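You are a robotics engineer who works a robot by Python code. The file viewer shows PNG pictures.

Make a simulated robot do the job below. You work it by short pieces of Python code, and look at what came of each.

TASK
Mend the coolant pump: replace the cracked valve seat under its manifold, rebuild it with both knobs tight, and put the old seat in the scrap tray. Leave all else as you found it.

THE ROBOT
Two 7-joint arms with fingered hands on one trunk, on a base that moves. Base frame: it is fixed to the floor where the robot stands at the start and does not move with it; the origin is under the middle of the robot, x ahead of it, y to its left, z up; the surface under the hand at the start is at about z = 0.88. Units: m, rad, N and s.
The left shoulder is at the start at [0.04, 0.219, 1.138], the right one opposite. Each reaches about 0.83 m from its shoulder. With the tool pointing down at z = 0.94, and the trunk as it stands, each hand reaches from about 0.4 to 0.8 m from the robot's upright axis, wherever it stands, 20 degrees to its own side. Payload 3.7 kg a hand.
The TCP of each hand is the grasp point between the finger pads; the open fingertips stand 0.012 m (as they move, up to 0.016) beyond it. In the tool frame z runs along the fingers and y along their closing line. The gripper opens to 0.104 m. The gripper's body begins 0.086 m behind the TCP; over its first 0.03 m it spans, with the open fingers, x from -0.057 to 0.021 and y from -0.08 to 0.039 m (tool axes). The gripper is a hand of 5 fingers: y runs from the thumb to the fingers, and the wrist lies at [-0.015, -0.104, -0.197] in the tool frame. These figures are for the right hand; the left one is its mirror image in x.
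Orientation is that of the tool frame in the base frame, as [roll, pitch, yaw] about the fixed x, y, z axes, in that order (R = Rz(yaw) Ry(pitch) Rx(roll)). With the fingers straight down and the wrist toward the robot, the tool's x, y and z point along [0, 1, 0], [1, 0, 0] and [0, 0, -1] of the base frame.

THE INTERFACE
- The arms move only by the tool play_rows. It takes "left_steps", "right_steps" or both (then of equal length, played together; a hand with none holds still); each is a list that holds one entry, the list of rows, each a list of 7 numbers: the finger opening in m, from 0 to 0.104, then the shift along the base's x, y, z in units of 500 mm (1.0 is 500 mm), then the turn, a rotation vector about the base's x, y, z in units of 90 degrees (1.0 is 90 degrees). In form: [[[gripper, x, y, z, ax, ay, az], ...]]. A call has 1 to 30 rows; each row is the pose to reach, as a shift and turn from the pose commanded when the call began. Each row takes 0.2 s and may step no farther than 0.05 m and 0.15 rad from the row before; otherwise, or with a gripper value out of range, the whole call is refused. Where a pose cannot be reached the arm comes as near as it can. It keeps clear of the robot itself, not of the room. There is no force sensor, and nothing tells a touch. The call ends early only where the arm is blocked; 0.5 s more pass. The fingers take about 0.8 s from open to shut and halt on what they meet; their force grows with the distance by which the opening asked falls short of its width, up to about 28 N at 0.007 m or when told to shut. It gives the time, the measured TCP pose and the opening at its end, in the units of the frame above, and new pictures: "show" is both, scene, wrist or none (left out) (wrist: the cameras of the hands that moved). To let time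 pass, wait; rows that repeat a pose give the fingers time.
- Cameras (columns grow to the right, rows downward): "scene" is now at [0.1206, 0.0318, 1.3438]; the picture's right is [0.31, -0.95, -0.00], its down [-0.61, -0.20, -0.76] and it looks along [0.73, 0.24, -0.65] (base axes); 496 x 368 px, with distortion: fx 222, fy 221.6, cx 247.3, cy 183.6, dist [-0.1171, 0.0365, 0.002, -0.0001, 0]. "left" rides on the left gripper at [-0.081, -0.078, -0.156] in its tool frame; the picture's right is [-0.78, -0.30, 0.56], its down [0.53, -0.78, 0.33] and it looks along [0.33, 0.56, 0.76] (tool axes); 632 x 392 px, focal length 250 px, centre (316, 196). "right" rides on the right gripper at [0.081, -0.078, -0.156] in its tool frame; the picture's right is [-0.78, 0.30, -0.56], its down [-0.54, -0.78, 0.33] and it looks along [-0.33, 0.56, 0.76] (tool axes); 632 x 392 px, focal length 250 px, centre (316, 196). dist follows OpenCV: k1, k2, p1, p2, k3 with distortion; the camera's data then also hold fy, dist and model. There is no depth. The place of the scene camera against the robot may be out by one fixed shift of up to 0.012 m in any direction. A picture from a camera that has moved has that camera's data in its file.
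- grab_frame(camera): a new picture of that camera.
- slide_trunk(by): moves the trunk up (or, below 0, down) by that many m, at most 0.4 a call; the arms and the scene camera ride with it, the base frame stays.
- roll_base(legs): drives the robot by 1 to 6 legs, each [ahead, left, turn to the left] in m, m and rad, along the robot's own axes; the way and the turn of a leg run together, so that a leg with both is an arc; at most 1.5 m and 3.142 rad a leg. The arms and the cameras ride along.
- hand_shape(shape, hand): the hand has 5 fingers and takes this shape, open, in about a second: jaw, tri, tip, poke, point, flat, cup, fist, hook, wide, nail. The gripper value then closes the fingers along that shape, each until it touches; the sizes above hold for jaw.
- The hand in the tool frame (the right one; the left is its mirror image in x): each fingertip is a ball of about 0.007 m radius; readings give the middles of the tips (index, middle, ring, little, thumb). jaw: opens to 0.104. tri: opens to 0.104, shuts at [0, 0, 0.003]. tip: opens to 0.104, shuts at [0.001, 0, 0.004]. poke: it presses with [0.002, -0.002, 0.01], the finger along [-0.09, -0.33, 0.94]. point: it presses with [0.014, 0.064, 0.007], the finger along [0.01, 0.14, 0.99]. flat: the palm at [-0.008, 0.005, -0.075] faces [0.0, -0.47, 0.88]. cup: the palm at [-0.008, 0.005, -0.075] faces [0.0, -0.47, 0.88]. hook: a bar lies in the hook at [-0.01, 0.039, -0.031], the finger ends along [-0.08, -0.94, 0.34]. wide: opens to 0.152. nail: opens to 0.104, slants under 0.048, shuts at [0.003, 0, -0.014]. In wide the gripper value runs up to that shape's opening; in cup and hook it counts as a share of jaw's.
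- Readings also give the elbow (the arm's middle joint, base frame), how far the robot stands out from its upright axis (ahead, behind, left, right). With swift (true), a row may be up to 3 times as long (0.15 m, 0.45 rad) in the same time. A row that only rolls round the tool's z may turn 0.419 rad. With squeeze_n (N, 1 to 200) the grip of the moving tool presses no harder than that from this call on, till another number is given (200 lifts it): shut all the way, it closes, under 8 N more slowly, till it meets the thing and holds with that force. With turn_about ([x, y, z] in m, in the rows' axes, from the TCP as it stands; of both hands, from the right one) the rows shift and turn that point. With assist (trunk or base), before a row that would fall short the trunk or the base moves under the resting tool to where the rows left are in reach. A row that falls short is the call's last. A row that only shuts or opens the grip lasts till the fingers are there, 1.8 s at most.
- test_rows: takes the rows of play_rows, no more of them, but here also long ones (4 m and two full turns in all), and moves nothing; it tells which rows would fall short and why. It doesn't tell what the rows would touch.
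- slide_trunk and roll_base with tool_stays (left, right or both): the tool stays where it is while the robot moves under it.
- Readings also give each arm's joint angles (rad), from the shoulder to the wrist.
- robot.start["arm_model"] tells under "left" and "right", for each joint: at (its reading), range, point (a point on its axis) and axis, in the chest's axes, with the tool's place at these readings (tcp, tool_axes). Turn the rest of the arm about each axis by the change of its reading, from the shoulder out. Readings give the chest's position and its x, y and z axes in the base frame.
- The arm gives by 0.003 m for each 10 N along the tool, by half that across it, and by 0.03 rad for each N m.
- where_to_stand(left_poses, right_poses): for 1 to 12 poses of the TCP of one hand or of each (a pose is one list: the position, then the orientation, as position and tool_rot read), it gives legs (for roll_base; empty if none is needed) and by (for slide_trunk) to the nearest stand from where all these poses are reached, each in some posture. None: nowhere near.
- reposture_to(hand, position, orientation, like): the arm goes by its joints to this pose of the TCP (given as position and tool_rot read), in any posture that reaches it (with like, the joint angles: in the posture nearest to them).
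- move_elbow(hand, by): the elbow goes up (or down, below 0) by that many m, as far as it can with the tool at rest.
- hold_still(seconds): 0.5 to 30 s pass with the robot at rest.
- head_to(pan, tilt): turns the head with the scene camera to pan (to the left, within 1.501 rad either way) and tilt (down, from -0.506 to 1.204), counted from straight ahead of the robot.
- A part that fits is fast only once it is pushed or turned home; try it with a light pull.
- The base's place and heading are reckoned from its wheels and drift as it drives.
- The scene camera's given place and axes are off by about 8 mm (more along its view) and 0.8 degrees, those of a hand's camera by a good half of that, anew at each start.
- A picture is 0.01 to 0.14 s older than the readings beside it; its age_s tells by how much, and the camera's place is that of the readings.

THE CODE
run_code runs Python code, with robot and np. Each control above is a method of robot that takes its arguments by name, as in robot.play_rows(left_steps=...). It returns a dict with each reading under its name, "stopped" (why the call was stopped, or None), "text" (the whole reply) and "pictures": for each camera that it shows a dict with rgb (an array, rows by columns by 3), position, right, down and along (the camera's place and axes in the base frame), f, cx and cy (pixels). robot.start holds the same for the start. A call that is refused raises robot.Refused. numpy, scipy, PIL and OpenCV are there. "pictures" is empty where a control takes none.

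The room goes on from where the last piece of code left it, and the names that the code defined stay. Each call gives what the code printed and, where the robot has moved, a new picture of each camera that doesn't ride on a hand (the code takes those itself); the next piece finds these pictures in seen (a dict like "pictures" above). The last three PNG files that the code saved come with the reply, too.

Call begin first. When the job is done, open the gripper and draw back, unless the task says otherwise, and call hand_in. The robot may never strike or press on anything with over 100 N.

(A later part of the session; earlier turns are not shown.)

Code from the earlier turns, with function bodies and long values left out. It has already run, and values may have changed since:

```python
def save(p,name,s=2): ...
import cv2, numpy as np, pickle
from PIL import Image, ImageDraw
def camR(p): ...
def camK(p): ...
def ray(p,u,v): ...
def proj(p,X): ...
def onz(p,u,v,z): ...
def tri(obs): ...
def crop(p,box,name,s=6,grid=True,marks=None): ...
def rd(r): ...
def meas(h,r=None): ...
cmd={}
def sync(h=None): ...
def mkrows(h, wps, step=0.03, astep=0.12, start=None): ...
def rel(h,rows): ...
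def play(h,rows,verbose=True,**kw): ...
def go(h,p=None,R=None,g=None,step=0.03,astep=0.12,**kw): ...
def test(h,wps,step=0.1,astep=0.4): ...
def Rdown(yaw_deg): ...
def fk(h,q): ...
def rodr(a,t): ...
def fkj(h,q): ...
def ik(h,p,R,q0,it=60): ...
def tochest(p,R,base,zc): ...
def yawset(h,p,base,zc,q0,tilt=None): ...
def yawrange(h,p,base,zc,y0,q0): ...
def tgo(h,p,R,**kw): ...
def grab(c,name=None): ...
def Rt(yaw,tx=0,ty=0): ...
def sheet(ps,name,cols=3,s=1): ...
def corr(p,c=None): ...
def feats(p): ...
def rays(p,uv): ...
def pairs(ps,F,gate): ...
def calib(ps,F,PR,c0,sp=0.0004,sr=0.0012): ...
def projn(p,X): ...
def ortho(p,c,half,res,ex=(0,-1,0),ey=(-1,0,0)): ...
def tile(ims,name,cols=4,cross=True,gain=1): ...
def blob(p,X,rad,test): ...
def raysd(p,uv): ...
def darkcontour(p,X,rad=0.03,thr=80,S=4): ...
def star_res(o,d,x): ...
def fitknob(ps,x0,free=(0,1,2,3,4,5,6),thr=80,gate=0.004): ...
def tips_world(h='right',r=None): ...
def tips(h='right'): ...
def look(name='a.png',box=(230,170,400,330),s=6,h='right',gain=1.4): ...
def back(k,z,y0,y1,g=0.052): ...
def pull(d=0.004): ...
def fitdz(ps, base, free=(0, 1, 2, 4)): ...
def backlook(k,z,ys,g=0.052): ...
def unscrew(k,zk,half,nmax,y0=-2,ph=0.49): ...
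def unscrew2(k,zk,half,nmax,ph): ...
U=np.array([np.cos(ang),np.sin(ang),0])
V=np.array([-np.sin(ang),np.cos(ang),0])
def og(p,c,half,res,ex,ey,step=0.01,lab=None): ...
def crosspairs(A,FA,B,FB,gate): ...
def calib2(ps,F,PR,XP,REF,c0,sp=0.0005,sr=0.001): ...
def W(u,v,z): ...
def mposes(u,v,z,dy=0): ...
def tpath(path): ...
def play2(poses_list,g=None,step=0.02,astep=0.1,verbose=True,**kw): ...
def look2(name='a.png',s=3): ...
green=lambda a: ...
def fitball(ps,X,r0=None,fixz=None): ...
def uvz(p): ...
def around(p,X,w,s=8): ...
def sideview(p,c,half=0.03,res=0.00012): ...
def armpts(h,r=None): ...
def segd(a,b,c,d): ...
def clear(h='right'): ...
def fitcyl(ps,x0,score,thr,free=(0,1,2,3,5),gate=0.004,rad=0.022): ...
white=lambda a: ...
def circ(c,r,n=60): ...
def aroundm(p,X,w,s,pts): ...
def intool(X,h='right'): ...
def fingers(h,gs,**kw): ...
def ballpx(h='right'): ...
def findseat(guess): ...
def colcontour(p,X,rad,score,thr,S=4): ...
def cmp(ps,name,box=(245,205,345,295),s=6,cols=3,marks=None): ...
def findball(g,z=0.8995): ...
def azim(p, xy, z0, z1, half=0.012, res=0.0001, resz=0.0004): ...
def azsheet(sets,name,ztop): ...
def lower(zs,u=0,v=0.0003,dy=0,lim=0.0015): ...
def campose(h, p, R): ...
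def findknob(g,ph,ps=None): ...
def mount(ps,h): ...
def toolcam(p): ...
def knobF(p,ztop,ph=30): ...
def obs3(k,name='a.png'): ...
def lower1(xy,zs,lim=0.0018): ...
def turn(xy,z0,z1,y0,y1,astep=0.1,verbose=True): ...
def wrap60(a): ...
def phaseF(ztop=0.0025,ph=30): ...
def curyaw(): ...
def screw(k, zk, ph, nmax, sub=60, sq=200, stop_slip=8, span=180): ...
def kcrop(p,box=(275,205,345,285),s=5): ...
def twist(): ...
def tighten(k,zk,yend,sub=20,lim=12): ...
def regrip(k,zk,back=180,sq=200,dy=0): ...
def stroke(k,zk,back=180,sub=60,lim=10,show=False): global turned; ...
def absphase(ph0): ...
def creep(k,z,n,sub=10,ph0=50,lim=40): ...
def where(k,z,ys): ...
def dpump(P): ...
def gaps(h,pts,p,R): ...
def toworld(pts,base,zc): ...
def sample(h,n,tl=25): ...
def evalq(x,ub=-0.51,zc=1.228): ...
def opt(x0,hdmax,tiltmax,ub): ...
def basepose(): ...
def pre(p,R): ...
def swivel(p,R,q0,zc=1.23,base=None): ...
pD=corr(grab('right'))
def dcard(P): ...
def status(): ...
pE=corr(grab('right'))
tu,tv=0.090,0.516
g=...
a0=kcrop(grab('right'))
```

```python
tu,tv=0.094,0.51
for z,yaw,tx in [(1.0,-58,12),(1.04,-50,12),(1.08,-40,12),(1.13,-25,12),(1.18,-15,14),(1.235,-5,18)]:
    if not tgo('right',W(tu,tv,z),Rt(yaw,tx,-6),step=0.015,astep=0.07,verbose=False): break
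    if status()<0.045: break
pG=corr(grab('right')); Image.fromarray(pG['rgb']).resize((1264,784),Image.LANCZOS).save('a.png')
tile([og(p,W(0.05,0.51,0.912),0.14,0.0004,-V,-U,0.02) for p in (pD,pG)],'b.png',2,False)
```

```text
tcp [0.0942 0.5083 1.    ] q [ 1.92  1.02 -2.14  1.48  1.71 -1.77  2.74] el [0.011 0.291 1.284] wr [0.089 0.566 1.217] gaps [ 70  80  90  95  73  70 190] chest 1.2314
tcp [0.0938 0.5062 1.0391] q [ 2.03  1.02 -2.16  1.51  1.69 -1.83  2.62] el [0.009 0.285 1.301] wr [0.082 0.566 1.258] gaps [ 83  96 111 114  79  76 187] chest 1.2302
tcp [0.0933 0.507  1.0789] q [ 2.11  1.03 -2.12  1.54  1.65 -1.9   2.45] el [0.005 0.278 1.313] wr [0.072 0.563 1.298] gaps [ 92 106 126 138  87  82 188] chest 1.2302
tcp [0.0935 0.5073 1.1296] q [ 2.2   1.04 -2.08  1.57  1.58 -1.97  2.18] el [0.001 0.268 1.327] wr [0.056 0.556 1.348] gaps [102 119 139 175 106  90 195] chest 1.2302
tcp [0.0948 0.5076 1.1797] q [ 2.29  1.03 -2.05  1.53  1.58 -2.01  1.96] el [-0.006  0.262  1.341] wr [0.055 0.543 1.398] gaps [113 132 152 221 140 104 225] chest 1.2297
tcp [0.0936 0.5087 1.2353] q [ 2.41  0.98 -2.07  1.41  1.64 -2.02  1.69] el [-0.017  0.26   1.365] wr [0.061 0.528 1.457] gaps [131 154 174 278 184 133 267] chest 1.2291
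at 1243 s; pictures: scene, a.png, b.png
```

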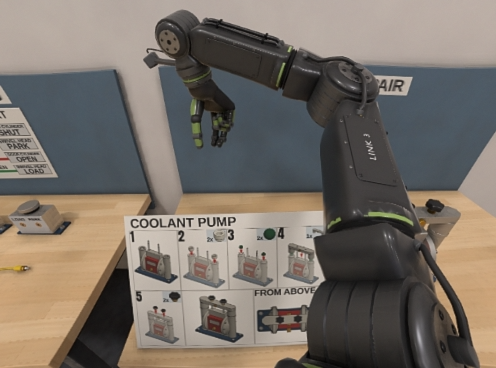

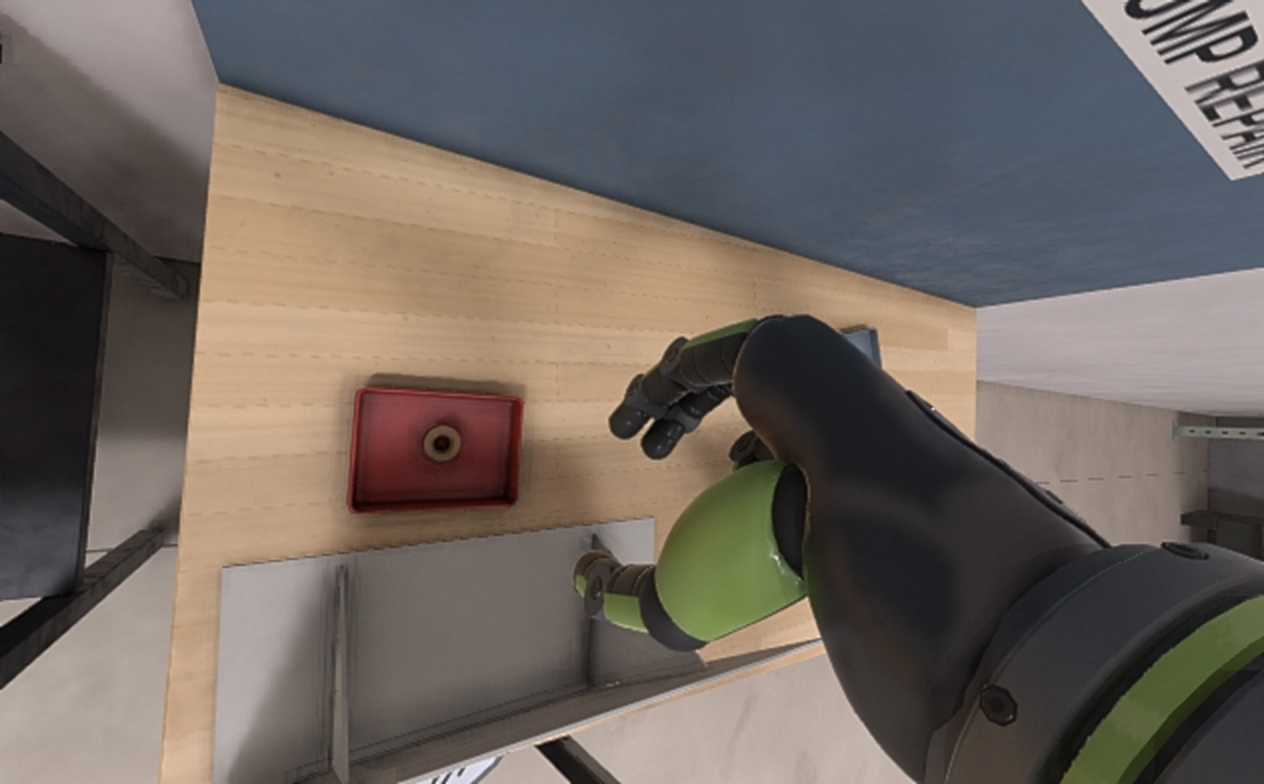

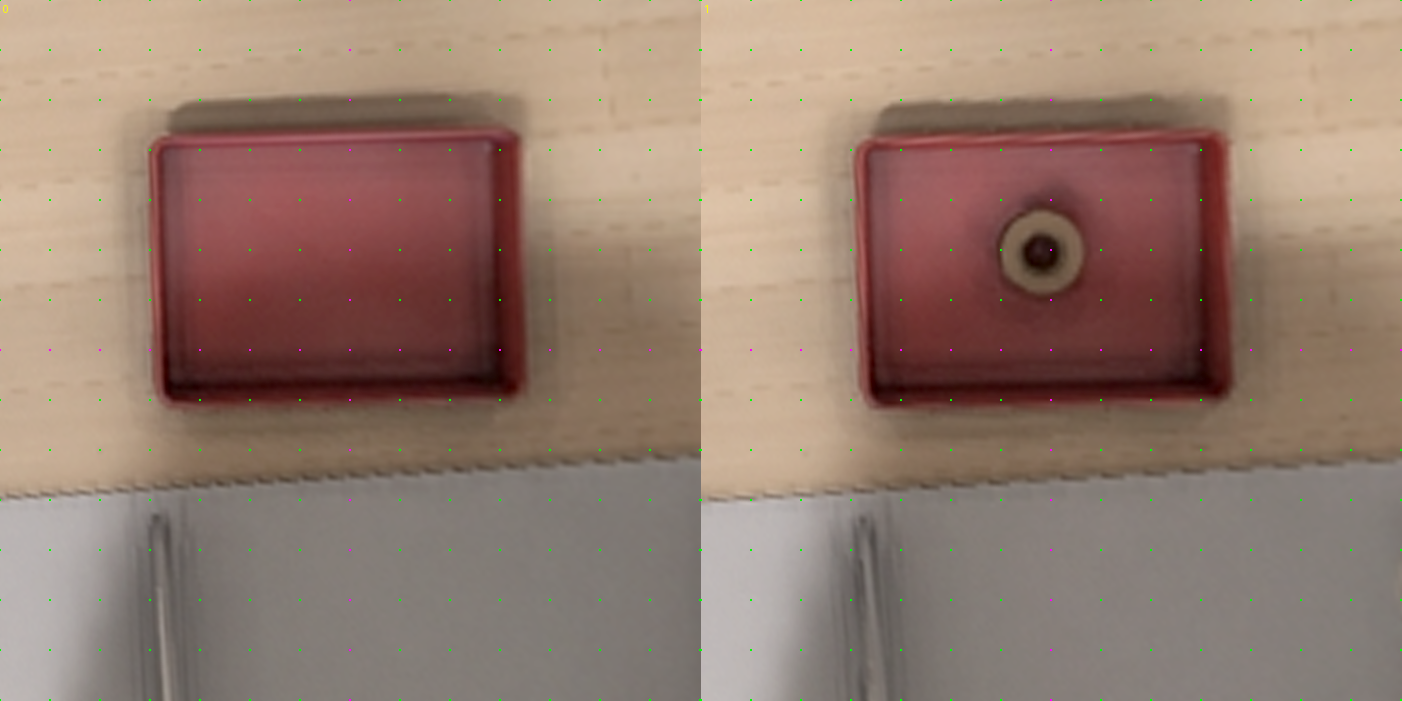

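```python
b=basepose(); dW=-0.21*V-0.03*U; c,sn=np.cos(b[2]),np.sin(b[2])
r=rd(robot.roll_base(legs=[[float(c*dW[0]+sn*dW[1]),float(-sn*dW[0]+c*dW[1]),0.0],[0,0,-0.82]])); print(r['stopped'],basepose(),uvz(np.r_[basepose()[:2],0])); sync()
r=rd(robot.head_to(pan=-0.35,tilt=0.55)); psn=r['pictures']['scene']
print(uvz(meas('right')[0]),uvz(meas('left')[0]))
Image.fromarray(psn['rgb']).resize((1488,1104),Image.LANCZOS).save('a.png')
Image.fromarray(grab('right')['rgb']).resize((1264,784),Image.LANCZOS).save('b.png')
```

```text
None [ 0.0157 -0.0507  0.527 ] [-0.5381  0.1712  0.    ]
[-0.0421 -0.1941  1.2333] [-0.1583  0.4414  1.2473]
at 1248 s; pictures: scene, a.png, b.png
```

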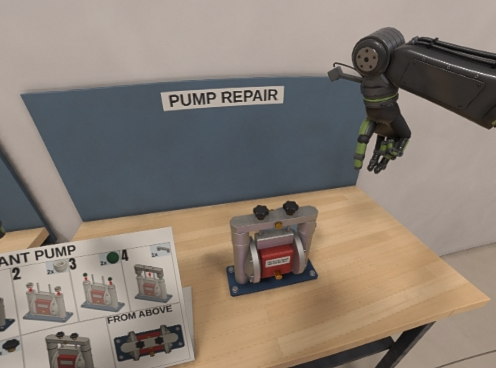

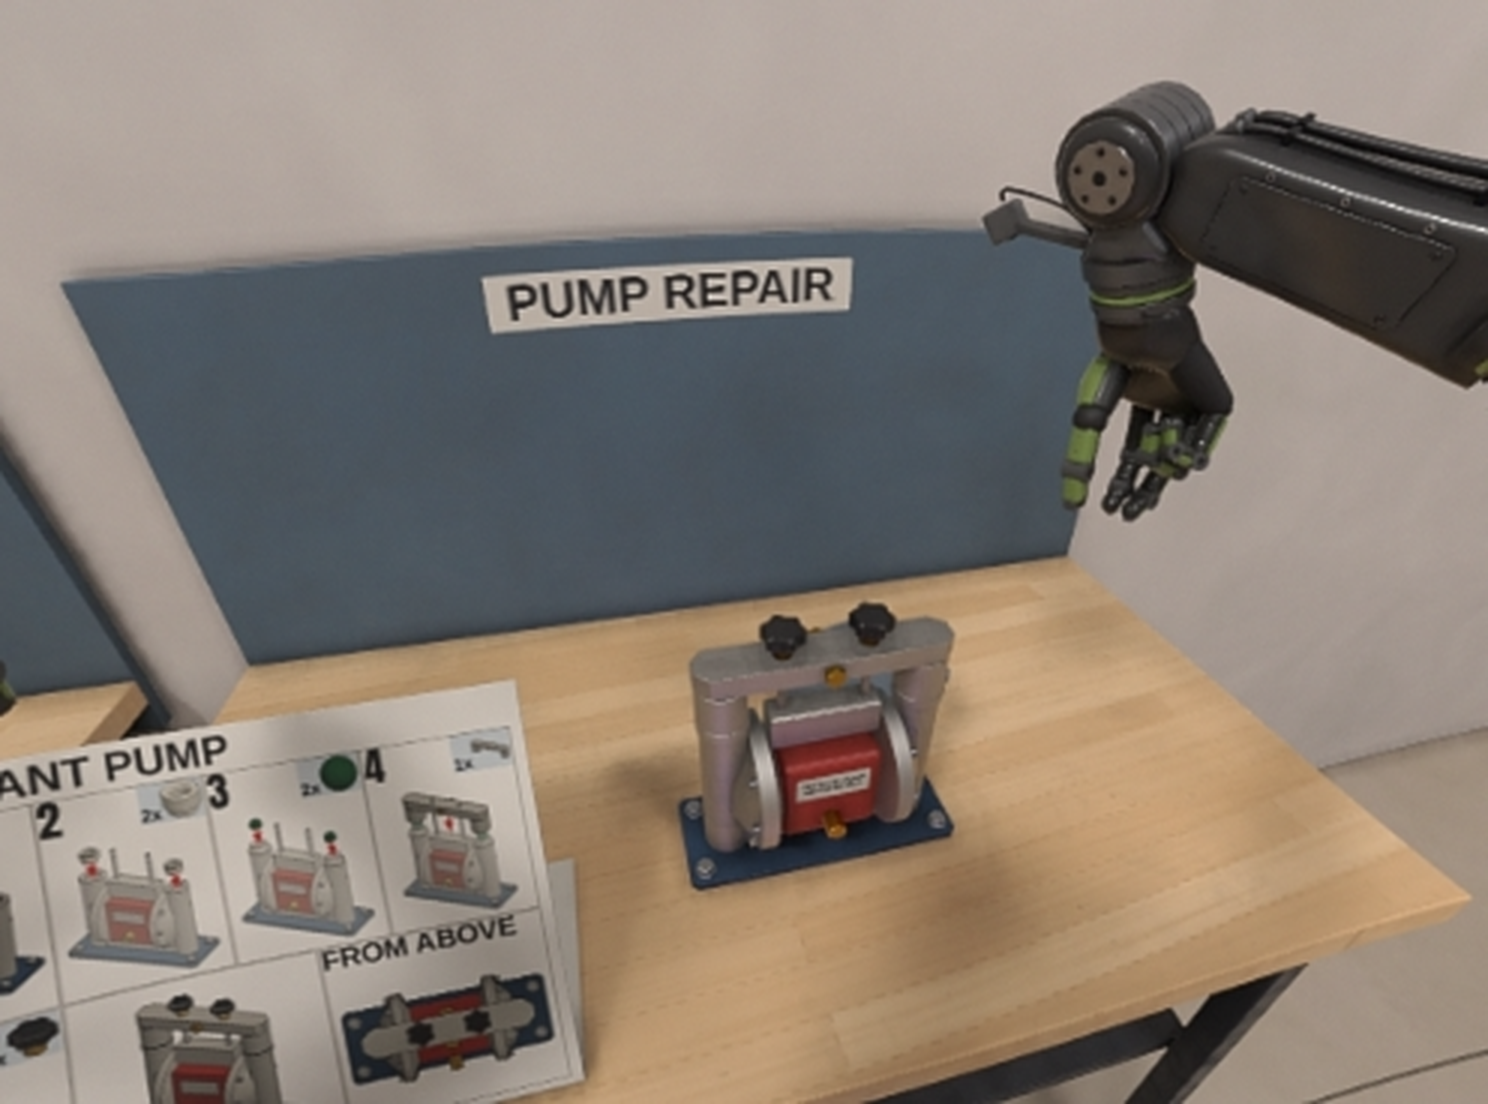

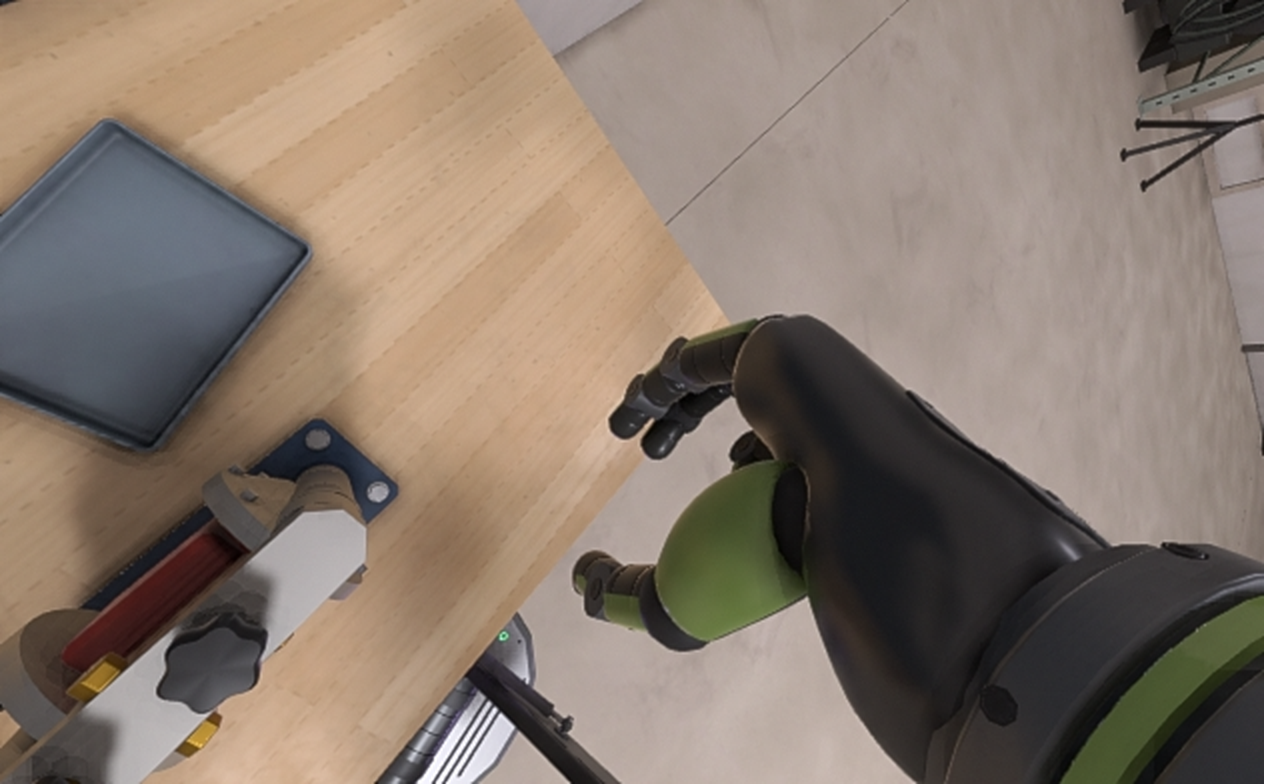

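```python
wp=[(W(-0.06,-0.15,1.22),Rt(10,0,0),None),(W(-0.03,-0.09,1.20),Rt(60,-10,0),None)]
t=test('right',wp); print(t[:200])
if t.startswith('every'):
    play('right',mkrows('right',wp,0.02,0.1))
    p=corr(grab('right'))
    Image.fromarray(og(p,W(0,0,1.1286),(0.13,0.06),0.00015,-V,-U,0.01)).save('a.png')
    Image.fromarray(p['rgb']).resize((1896,1176),Image.LANCZOS).save('b.png')
    pH=p
```

```text
every row is in reach
right fingertips at the last pose, as now bent (base frame): [[0.592, -0.072, 1.202], [0.607, -0.082, 1.202], [0.598, -0.13, 1.253], [0.606, -0.137, 1.26], [0.569, -0.129, 1.192]
right pos [ 0.585  -0.1023  1.2004] err mm [0.343  0.4874 0.4   ] rot err [ 0.0017 -0.0033  0.003 ] gap 0.0456 t 1252.9
at 1253 s; pictures: scene, a.png, b.png
```

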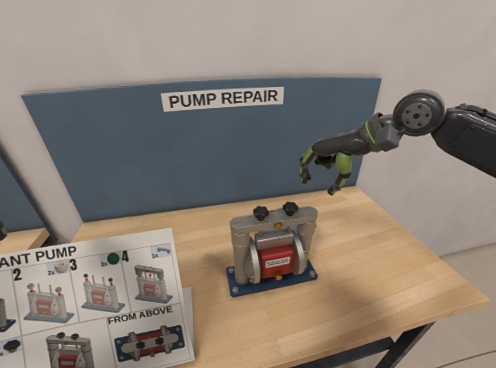

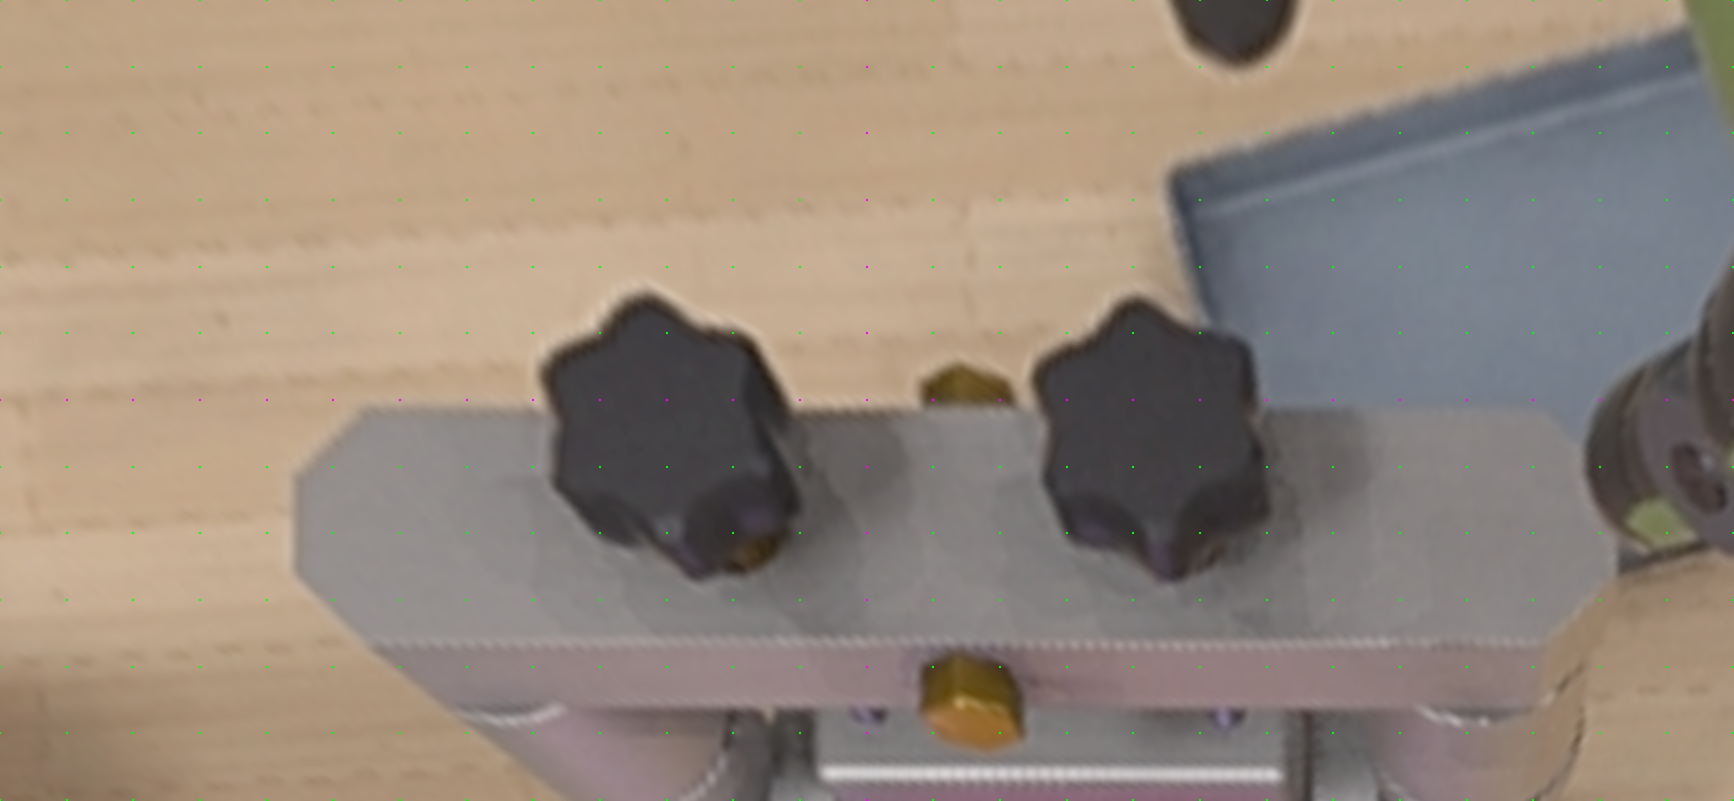

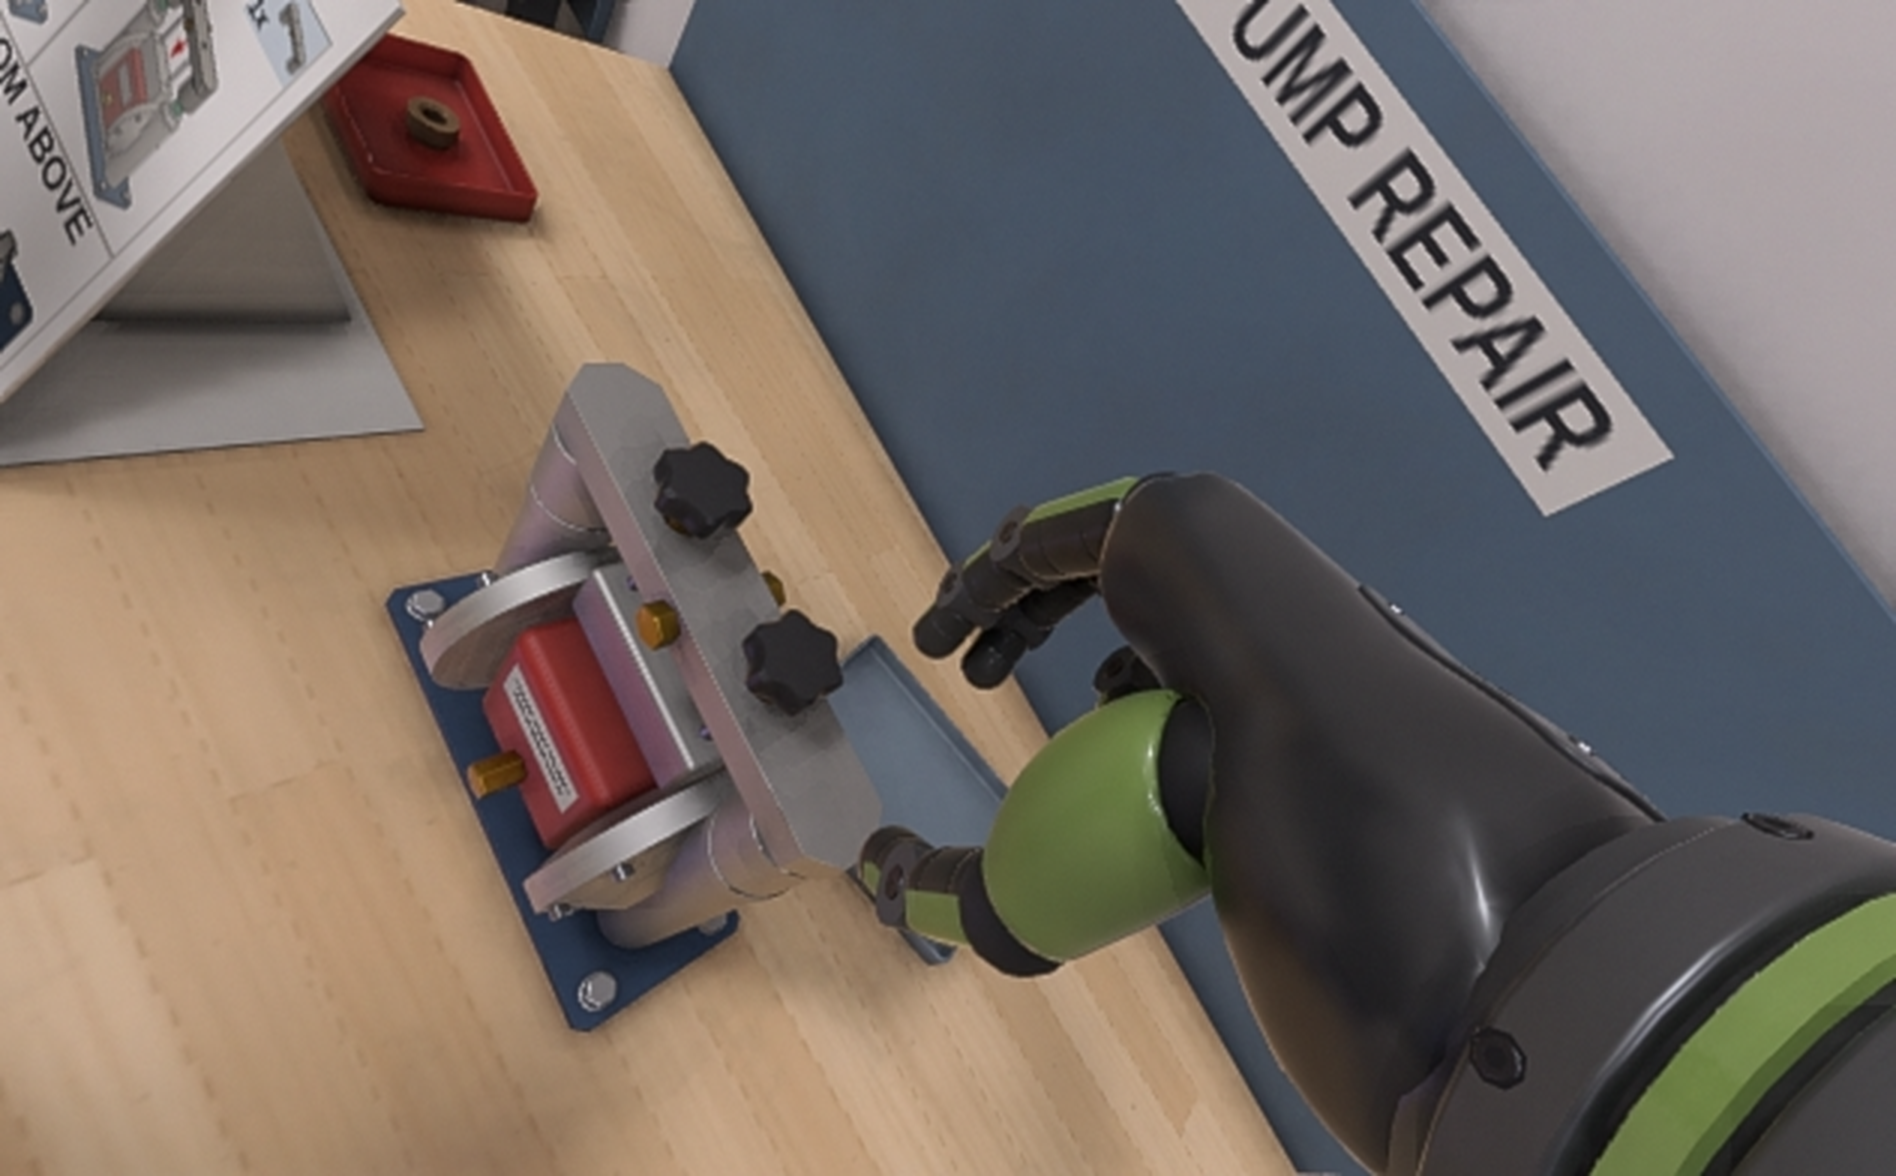

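```python
wp=[(W(-0.08,-0.16,1.23),Rt(35,-15,0),None),(W(-0.22,-0.24,1.22),Rt(10,-25,0),None)]
t=test('right',wp); print(t[:150])
if t.startswith('every'): play('right',mkrows('right',wp,0.02,0.1))
wp=[(W(-0.22,0.50,1.25),cmd['left'][1],None)]
t=test('left',wp); print(t[:150])
if t.startswith('every'): play('left',mkrows('left',wp,0.02,0.1))
go('right',g=0.1,squeeze_n=200); go('left',g=0.1)
r=rd(robot.hold_still(seconds=2)); r=rd(robot.head_to(pan=-0.2,tilt=0.55))
print(uvz(meas('right')[0]),uvz(meas('left')[0]),r['left_finger_gap'],r['right_finger_gap'])
Image.fromarray(r['pictures']['scene']['rgb']).resize((1488,1104),Image.LANCZOS).save('a.png')
```

```text
every row is in reach
right fingertips at the last pose, as now bent (base frame): [[0.491, -0.299, 1.229], [0.493, -0.317, 1.23], [0.439, -0.343, 1.2
right pos [ 0.4634 -0.3143  1.2217] err mm [-1.1895 -1.3132  1.7   ] rot err [-0.0042  0.001   0.0057] gap 0.0456 t 1256.1
left hand would fall short: row 1 (row 1: joint 4 at its end (1 is at the shoulder); short by 0.065 m and 0.0 rad; the last pose is in reach with the 
right pos [ 0.4639 -0.3133  1.2202] err mm [-0.6895 -0.3132  0.2   ] rot err [-0.0023  0.0014  0.0057] gap 0.0947 t 1261.4
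left pos [0.2662 0.3424 1.2499] err mm [-1.1 -0.6  2.2] rot err [-0.0013  0.0005 -0.001 ] gap 0.0984 t 1263.3
[-0.2207 -0.2401  1.2202] [-0.1573  0.4423  1.2499] 0.0984 0.0947
at 1266 s; pictures: scene, a.png
```

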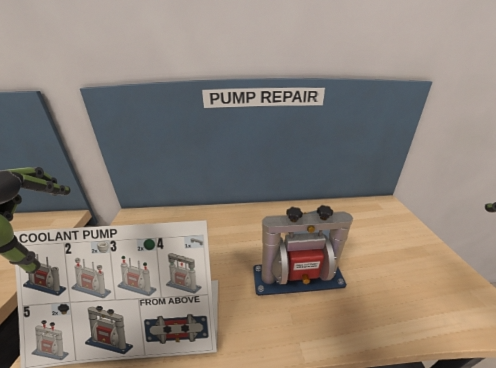

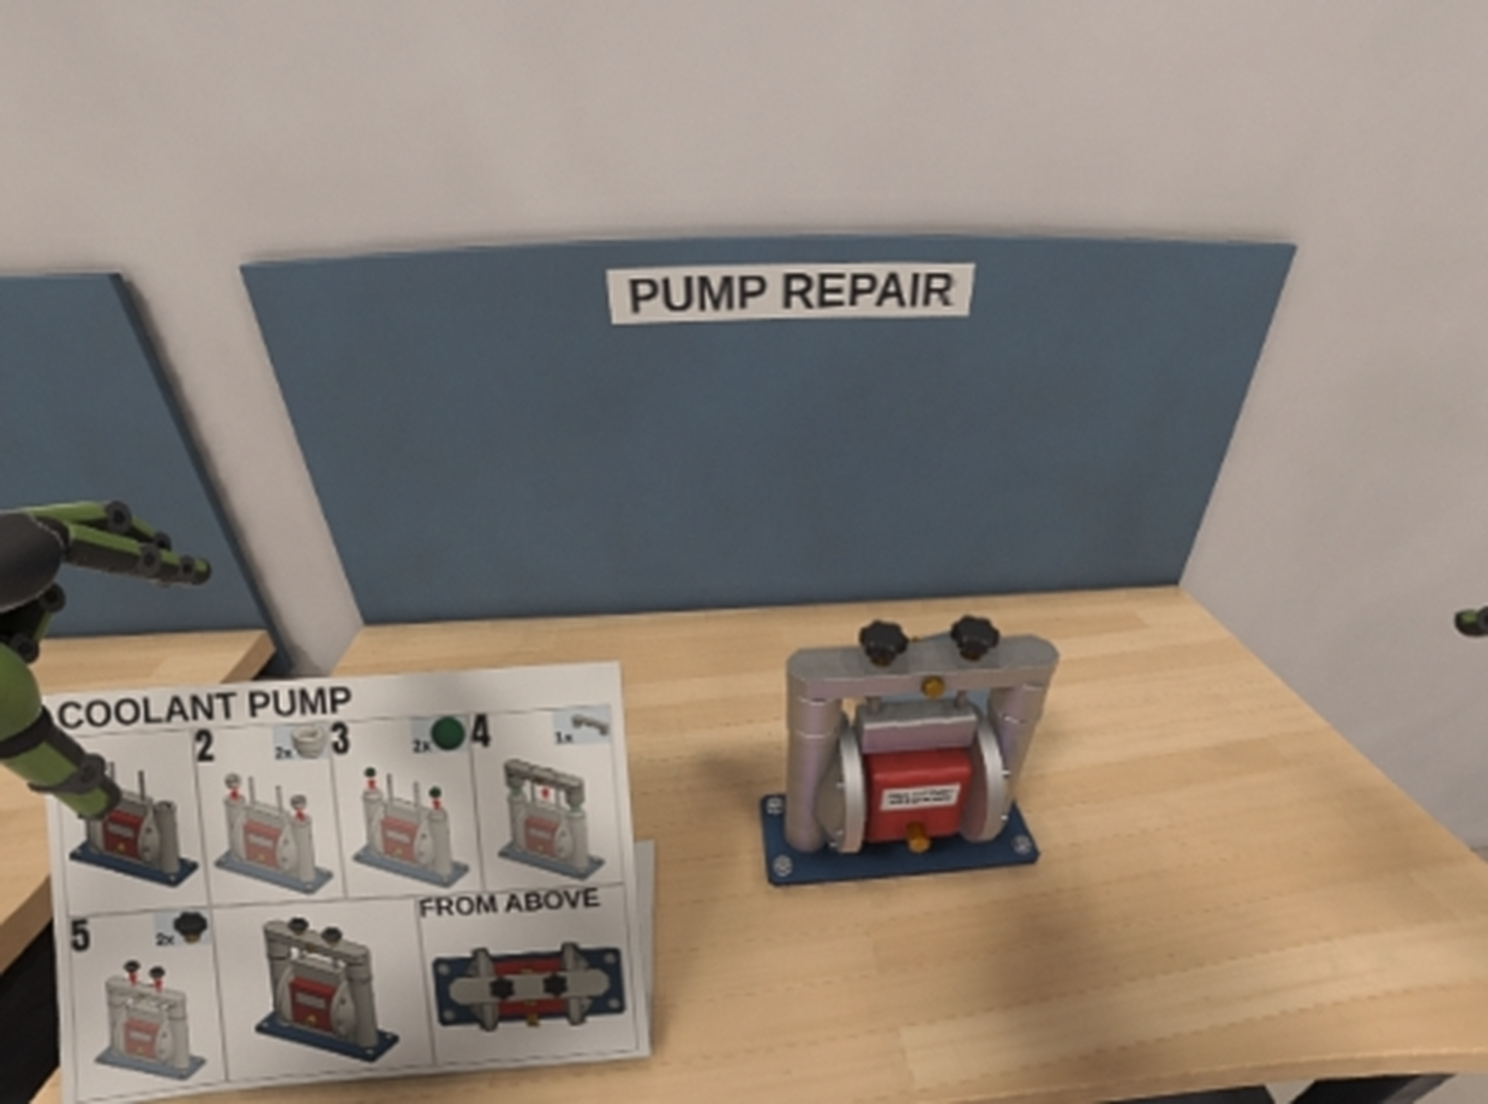

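Request:
hand_in()

```text
Handed in.
```

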